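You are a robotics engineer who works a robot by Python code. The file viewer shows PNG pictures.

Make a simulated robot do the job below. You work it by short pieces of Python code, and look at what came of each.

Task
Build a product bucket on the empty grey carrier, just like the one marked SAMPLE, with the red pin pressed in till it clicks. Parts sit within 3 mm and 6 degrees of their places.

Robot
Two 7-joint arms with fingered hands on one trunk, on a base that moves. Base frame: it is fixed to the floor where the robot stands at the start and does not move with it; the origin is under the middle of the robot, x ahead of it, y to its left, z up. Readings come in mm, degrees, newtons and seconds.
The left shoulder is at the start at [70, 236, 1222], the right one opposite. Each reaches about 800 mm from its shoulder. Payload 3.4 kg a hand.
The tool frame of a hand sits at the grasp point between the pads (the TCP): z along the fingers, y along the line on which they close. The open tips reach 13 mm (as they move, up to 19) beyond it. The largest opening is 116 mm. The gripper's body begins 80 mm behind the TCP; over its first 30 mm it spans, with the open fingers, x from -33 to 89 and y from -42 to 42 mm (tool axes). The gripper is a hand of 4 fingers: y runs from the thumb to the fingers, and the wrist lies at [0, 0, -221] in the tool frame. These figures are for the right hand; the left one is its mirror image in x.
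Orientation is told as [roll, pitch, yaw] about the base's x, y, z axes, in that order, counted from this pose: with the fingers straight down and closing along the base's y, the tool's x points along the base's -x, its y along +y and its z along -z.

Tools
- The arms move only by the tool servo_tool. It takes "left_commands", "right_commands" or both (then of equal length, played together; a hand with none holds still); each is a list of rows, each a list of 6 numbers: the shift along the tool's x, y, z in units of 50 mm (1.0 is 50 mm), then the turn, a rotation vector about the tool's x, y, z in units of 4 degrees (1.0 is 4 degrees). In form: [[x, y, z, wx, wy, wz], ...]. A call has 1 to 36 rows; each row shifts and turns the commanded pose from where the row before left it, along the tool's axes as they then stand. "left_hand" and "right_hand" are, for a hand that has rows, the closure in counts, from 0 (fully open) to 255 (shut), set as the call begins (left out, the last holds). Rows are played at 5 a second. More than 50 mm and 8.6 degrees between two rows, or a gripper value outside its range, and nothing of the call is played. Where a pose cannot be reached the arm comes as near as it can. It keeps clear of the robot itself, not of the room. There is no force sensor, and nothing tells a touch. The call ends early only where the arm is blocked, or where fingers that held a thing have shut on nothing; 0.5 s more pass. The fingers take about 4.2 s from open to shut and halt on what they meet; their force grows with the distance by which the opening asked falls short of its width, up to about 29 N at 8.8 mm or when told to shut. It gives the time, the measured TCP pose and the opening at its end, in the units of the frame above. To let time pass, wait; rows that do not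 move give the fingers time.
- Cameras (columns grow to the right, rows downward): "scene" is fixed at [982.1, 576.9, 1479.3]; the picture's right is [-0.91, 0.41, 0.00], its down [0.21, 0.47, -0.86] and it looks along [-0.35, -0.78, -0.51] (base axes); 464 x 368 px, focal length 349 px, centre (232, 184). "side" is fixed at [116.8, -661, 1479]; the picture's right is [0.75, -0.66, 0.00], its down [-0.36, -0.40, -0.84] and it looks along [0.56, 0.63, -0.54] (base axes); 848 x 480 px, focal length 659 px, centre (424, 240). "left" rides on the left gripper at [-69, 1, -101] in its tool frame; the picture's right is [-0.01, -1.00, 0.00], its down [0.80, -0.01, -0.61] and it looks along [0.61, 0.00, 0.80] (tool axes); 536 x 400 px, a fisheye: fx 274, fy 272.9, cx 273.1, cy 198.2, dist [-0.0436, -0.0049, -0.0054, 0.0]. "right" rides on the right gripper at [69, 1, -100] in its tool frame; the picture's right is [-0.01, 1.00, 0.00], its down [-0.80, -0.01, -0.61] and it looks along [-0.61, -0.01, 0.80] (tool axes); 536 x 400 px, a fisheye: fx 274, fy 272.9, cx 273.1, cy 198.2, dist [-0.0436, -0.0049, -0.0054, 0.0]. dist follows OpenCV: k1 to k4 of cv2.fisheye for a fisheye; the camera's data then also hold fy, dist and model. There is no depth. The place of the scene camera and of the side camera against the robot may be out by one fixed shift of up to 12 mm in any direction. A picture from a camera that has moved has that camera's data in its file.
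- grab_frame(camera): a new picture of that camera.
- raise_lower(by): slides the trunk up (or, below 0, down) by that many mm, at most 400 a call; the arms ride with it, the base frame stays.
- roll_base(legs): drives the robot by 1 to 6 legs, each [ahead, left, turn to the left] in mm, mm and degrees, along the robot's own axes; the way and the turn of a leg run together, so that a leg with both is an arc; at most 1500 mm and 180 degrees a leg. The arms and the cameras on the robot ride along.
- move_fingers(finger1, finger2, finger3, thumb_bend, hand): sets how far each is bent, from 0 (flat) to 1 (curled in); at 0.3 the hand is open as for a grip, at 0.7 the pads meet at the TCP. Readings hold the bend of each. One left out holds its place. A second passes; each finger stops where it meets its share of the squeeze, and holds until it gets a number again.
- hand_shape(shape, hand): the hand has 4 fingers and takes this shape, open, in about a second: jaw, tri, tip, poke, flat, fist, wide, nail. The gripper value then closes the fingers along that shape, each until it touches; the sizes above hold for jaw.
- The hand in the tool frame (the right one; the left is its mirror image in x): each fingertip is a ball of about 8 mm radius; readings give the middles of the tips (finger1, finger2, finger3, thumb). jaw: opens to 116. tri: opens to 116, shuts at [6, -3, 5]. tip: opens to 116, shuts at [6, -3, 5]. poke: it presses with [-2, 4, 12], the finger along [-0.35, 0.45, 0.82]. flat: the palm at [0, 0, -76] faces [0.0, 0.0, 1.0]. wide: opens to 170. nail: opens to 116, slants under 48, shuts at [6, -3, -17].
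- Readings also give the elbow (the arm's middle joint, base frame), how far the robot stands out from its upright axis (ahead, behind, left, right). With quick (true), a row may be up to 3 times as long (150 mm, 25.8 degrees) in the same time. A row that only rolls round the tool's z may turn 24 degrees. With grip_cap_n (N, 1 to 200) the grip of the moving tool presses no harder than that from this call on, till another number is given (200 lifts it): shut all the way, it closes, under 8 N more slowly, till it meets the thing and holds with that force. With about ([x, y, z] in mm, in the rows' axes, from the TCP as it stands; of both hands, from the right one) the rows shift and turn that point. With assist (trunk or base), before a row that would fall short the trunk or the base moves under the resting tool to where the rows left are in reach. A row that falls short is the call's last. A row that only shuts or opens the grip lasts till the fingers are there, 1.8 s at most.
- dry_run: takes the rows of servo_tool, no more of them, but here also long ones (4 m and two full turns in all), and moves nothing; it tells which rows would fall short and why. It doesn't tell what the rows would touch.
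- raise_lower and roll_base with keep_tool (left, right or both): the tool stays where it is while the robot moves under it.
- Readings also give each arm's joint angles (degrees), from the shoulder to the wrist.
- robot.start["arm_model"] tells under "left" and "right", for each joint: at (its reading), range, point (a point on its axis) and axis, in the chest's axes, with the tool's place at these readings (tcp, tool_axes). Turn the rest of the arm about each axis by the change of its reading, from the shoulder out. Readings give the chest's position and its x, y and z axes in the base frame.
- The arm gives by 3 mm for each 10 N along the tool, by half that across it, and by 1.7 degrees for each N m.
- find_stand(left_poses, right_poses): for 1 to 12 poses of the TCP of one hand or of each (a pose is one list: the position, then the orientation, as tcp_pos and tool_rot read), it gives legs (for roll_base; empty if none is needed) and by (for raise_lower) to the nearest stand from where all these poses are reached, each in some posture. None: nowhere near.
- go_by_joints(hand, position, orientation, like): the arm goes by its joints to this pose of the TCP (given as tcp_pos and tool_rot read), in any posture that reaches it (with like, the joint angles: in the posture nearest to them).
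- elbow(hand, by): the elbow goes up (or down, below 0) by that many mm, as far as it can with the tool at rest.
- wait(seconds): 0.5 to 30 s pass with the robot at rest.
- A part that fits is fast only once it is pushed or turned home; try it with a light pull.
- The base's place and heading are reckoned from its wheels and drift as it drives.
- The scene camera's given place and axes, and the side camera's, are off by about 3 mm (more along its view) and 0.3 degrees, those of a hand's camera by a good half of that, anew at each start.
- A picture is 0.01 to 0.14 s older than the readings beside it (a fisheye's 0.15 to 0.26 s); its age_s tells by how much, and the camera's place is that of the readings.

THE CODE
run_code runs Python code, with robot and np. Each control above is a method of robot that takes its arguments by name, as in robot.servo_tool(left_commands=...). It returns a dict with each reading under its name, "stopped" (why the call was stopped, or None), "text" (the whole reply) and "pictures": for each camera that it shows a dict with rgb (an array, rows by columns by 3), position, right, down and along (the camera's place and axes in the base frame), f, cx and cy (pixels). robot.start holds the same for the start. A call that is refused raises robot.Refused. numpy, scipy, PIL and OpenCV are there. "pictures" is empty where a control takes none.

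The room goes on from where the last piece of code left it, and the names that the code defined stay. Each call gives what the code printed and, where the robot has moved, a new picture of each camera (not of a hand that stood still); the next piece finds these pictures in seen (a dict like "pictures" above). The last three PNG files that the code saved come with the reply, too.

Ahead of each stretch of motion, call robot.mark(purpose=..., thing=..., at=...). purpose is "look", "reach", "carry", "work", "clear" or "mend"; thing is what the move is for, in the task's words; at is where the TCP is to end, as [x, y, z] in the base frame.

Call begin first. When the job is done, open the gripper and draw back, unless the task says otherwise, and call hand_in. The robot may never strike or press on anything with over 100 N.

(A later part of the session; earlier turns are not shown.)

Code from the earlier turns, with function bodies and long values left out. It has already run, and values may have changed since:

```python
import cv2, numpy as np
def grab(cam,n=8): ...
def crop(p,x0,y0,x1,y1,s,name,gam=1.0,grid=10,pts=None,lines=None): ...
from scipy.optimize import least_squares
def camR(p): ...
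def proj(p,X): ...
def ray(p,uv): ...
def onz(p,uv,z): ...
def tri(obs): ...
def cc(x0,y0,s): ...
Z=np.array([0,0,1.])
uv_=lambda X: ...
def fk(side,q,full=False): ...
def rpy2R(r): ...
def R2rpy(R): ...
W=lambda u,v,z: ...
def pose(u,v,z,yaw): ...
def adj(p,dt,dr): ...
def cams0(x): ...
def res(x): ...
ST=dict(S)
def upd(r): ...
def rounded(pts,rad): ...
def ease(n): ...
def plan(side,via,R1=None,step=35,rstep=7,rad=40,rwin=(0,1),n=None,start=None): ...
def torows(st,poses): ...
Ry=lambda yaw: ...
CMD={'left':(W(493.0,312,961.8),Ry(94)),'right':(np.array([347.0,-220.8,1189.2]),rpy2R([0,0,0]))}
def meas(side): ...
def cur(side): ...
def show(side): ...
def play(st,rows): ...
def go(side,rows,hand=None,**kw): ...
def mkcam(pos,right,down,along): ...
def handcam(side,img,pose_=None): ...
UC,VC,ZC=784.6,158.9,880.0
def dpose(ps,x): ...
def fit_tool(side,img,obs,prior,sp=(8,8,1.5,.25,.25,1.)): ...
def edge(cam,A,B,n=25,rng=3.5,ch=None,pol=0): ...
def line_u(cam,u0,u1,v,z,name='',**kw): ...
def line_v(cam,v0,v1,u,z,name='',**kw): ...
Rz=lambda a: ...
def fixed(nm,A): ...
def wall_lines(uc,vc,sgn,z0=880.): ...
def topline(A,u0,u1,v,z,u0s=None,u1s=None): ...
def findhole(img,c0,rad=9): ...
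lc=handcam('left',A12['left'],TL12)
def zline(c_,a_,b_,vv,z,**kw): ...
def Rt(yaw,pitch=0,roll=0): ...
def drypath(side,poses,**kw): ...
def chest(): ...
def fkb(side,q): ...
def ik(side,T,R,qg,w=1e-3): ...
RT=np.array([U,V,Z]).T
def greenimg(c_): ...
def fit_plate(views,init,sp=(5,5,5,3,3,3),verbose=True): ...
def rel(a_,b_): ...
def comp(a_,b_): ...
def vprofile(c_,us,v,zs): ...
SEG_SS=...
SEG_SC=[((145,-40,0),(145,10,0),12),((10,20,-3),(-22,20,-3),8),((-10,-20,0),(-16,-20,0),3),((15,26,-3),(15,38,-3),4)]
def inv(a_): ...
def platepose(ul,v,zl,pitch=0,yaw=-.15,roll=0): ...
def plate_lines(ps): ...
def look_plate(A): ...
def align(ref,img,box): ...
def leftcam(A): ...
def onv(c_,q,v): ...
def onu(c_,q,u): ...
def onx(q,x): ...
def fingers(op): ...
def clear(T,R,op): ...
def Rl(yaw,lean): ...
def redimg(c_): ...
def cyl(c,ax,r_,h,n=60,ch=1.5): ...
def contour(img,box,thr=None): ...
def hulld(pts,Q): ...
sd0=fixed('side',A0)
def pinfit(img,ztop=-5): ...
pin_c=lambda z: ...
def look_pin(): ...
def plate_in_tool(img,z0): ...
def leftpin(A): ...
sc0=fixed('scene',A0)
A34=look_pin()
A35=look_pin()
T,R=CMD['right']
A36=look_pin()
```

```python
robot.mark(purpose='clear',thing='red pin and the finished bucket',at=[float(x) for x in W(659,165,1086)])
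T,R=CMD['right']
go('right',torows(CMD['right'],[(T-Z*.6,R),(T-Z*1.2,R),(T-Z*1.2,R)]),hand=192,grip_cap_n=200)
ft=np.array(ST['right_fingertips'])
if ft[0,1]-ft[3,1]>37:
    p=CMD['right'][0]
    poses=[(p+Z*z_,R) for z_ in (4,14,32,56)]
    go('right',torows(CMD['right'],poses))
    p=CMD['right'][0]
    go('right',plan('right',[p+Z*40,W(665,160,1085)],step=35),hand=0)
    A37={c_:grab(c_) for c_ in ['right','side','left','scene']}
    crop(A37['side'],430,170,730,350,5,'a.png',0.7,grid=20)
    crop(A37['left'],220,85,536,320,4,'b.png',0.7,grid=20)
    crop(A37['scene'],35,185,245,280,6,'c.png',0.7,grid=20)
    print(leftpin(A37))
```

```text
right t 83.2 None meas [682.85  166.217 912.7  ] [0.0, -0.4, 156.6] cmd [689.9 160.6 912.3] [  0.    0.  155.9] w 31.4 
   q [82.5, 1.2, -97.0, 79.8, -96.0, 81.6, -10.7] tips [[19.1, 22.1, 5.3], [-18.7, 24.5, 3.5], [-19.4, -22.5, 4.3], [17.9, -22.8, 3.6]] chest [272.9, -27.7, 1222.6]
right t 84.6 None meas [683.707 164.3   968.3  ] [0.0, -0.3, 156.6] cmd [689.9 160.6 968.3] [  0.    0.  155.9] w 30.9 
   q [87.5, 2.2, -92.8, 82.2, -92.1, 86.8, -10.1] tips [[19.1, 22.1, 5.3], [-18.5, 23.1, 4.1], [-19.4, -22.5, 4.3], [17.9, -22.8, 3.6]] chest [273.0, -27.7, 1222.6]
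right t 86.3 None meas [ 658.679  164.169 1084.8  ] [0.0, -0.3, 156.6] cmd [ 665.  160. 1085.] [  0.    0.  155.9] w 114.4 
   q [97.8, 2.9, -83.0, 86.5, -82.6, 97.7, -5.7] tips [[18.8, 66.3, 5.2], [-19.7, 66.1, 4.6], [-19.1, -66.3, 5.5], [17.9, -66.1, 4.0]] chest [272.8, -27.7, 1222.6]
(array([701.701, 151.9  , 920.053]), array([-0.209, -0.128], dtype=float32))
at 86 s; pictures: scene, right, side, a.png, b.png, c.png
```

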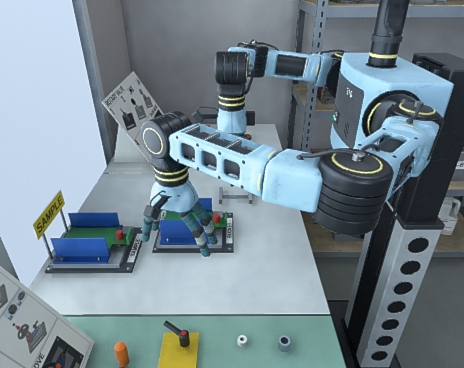

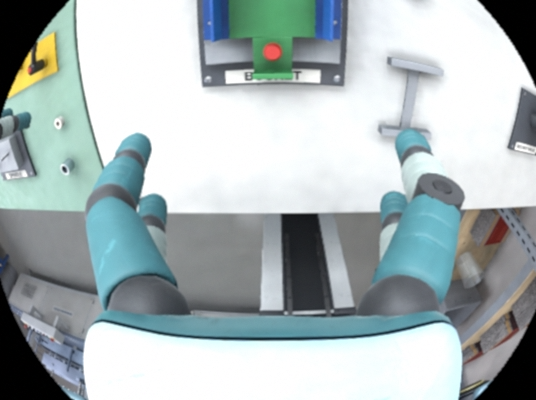

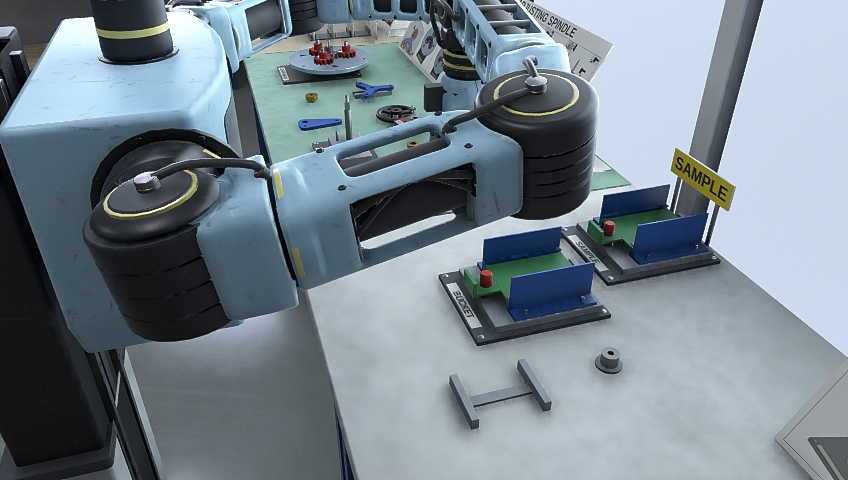

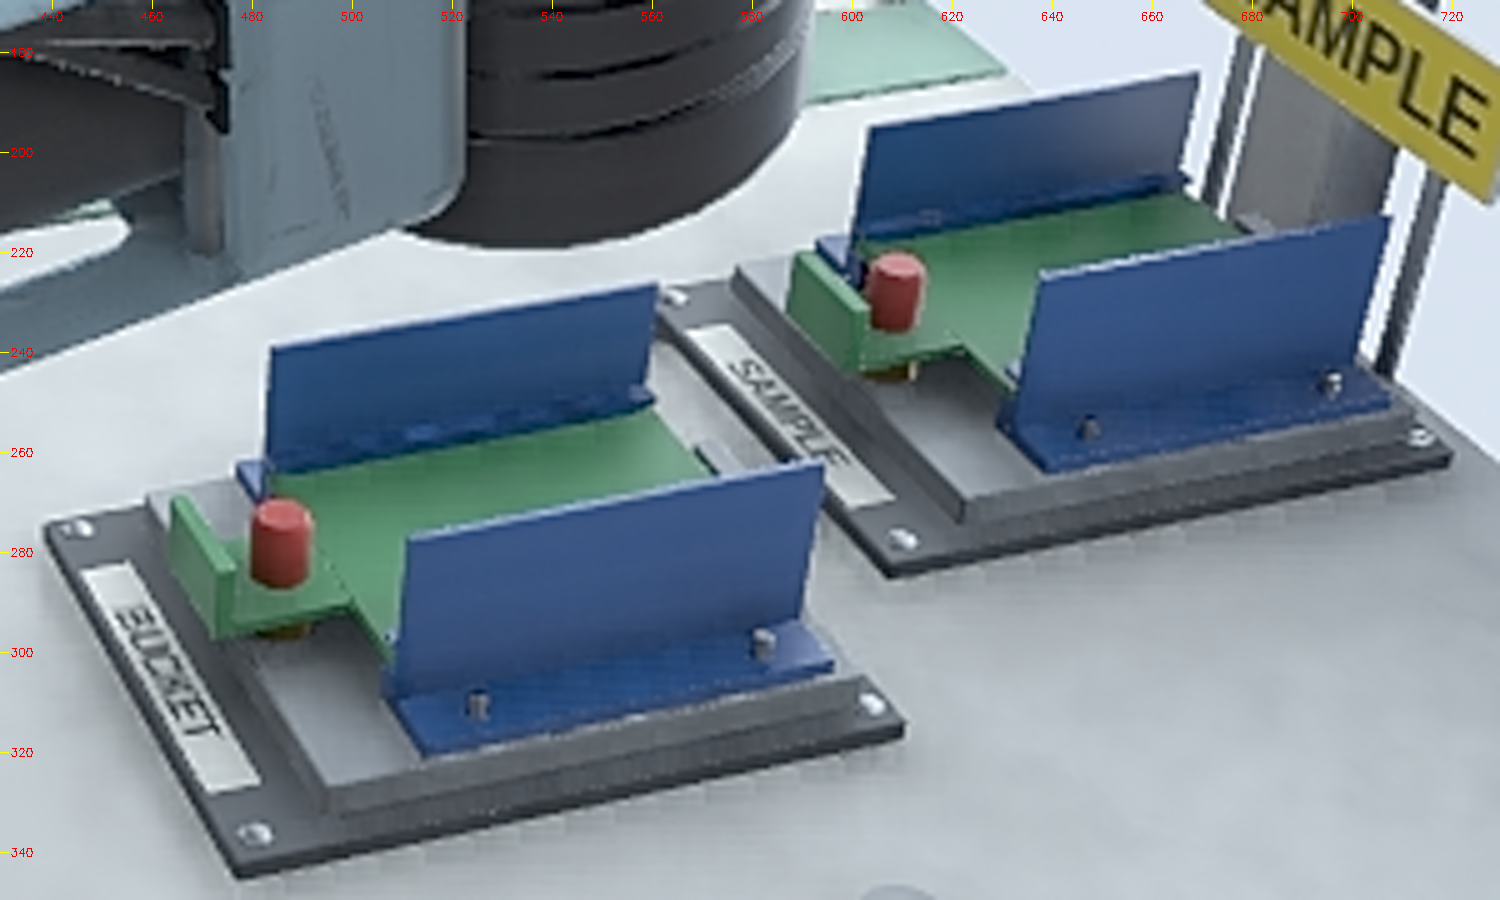

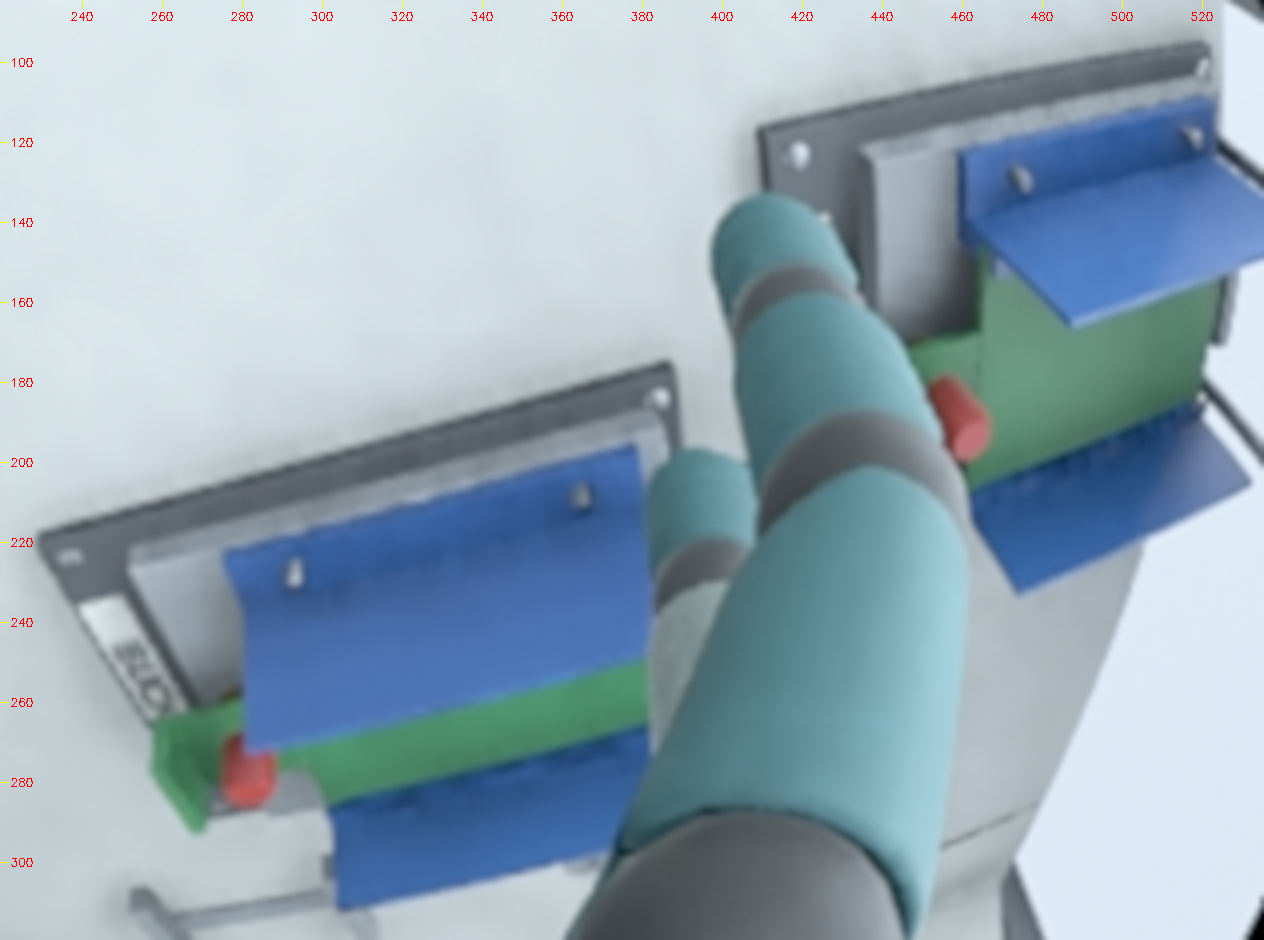

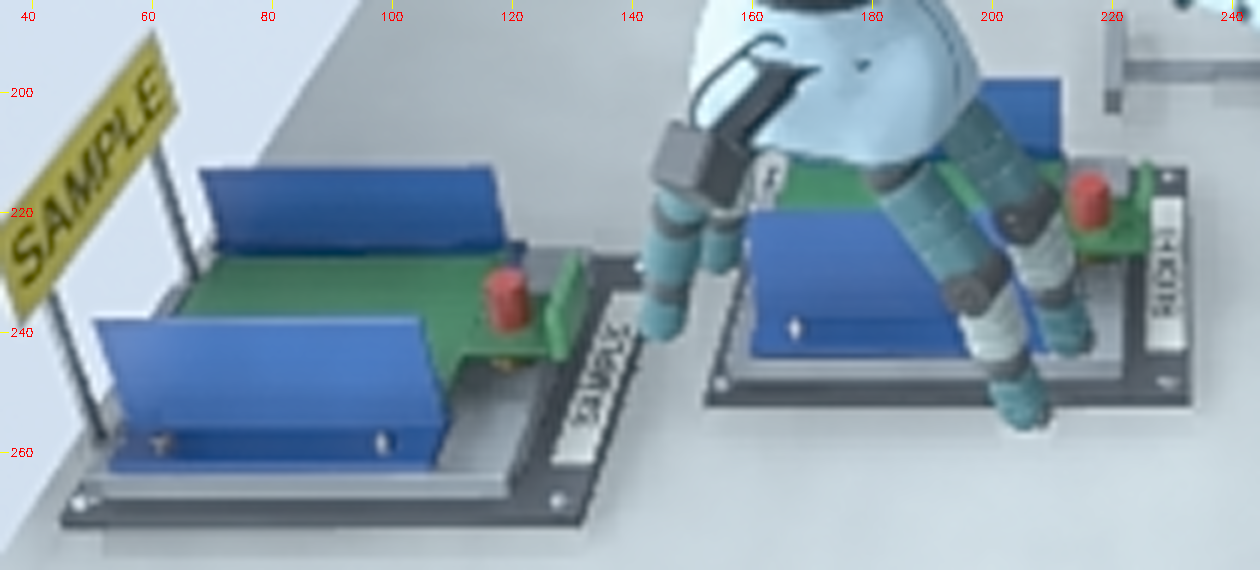

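```python
sd7=fixed('side',A37); sc7=fixed('scene',A37)
for nm,u0,v0 in [('built',704.9,VC),('sample',949.7,228.2)]:
    Qs=[]
    for c_ in (sd7,sc7):
        q=proj(c_,W(u0,v0,909))[0].round().astype(int); Qs.append((c_,contour(redimg(c_)+30,(q[0]-9,q[1]-12,q[0]+9,q[1]+(11 if c_ is sd7 else 8)),thr=45)))
    so=least_squares(lambda x:np.concatenate([hulld(proj(c_,cyl(W(u0+x[0],v0+x[1],x[2]),[0,0,-1],x[3],x[2]-x[4])),Q) for c_,Q in Qs]),[0,0,919,8,898],loss='soft_l1',f_scale=.3)
    print(nm,'pin du,dv,top,r,bottom',so.x,np.std(so.fun))
    fit_plate([(sd7,SEG_SS),(sc7,SEG_SC[1:3])],(W(u0,v0,897.7),RT),sp=(5,5,5,.05,.05,.3))
    print('  wall tops L',zline(sd7,u0+20,u0+140,v0+53,942,ch=[1,1,0],rng=2),'R',zline(sd7,u0+20,u0+140,v0-50,942,ch=[0,1,-1],rng=2))
LL=wall_lines(UC,VC,1)+wall_lines(UC,VC,-1)+wall_lines(1029.4,228.2,1)+wall_lines(1029.4,228.2,-1)
crop(sd7,430,170,730,350,5,'a.png',0.7,grid=20,pts=proj(sd7,[q for L in LL[0::4]+LL[3::4] for q in L]))
```

```text
built pin du,dv,top,r,bottom [  0.135   0.469 920.656   8.366 899.784] 0.3479532966322698
hole [705.319 159.863 897.662] roll,pitch(down),yaw [-0.    -0.084  0.168] lead [850.318 160.289 897.876] 
  res [0.43, -0.11, -0.41, 0.2, 0.17, 0.06, 0.29]
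  wall tops L [941.44 941.28 940.91] R [943.37 943.29 943.06]
sample pin du,dv,top,r,bottom [ -0.183   0.146 920.722   8.083 899.97 ] 0.4635466275188794
hole [949.711 228.674 898.001] roll,pitch(down),yaw [-0.004  0.002  0.116] lead [1094.711  228.968  897.995] 
  res [-0.01, -0.03, -0.08, -0.0, 0.15, 0.06, -0.55]
  wall tops L [940.85 940.91 941.43] R [943.13 942.86 942.71]
at 86 s; pictures: a.png
```

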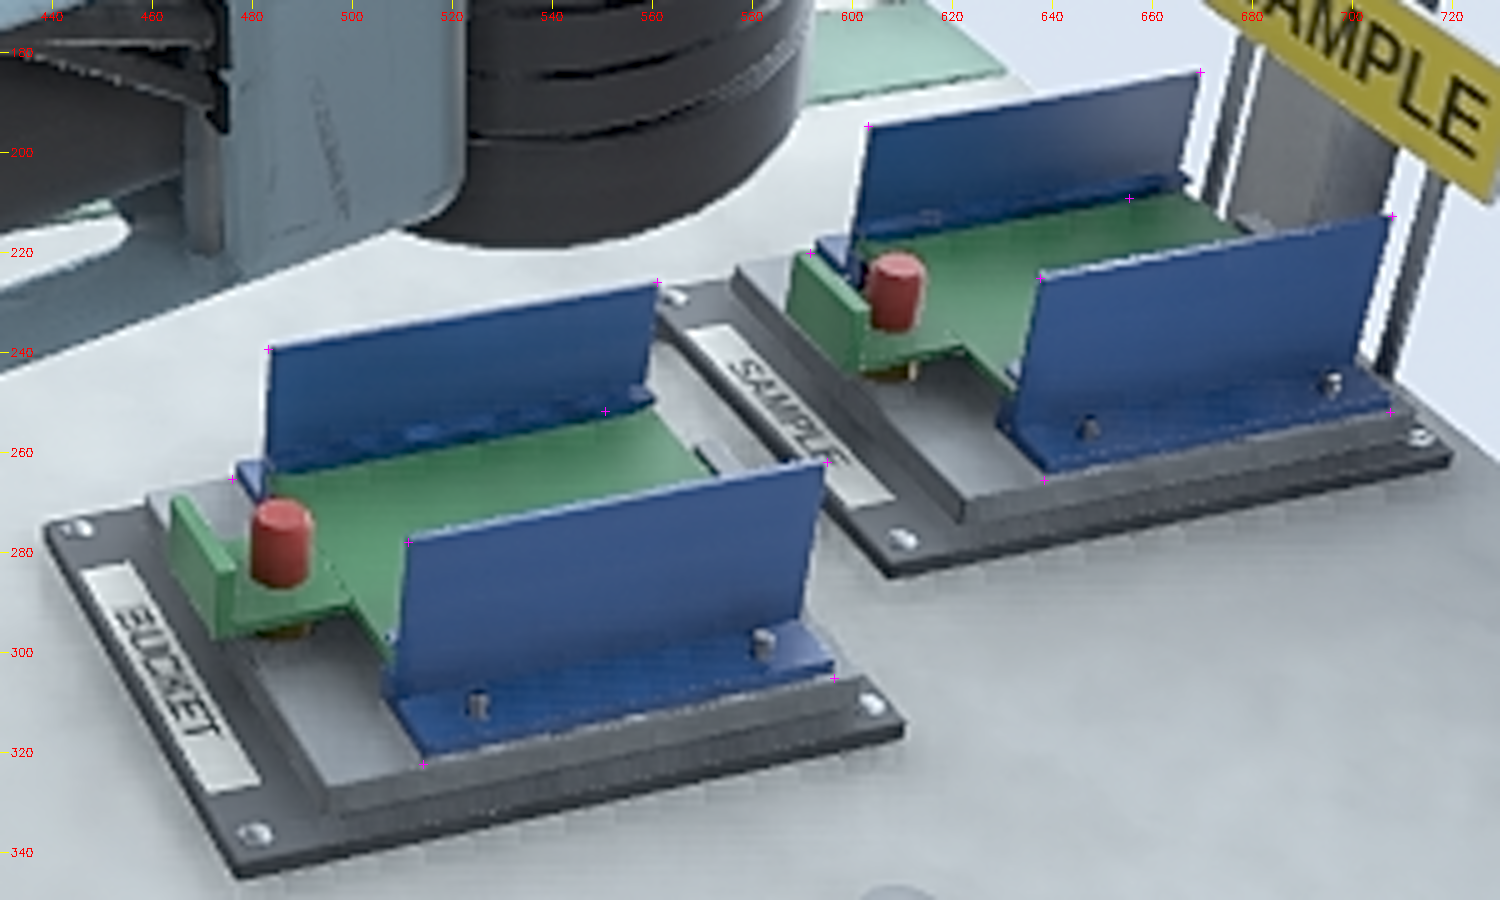

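Request:
hand_in()

```text
Handed in.
```

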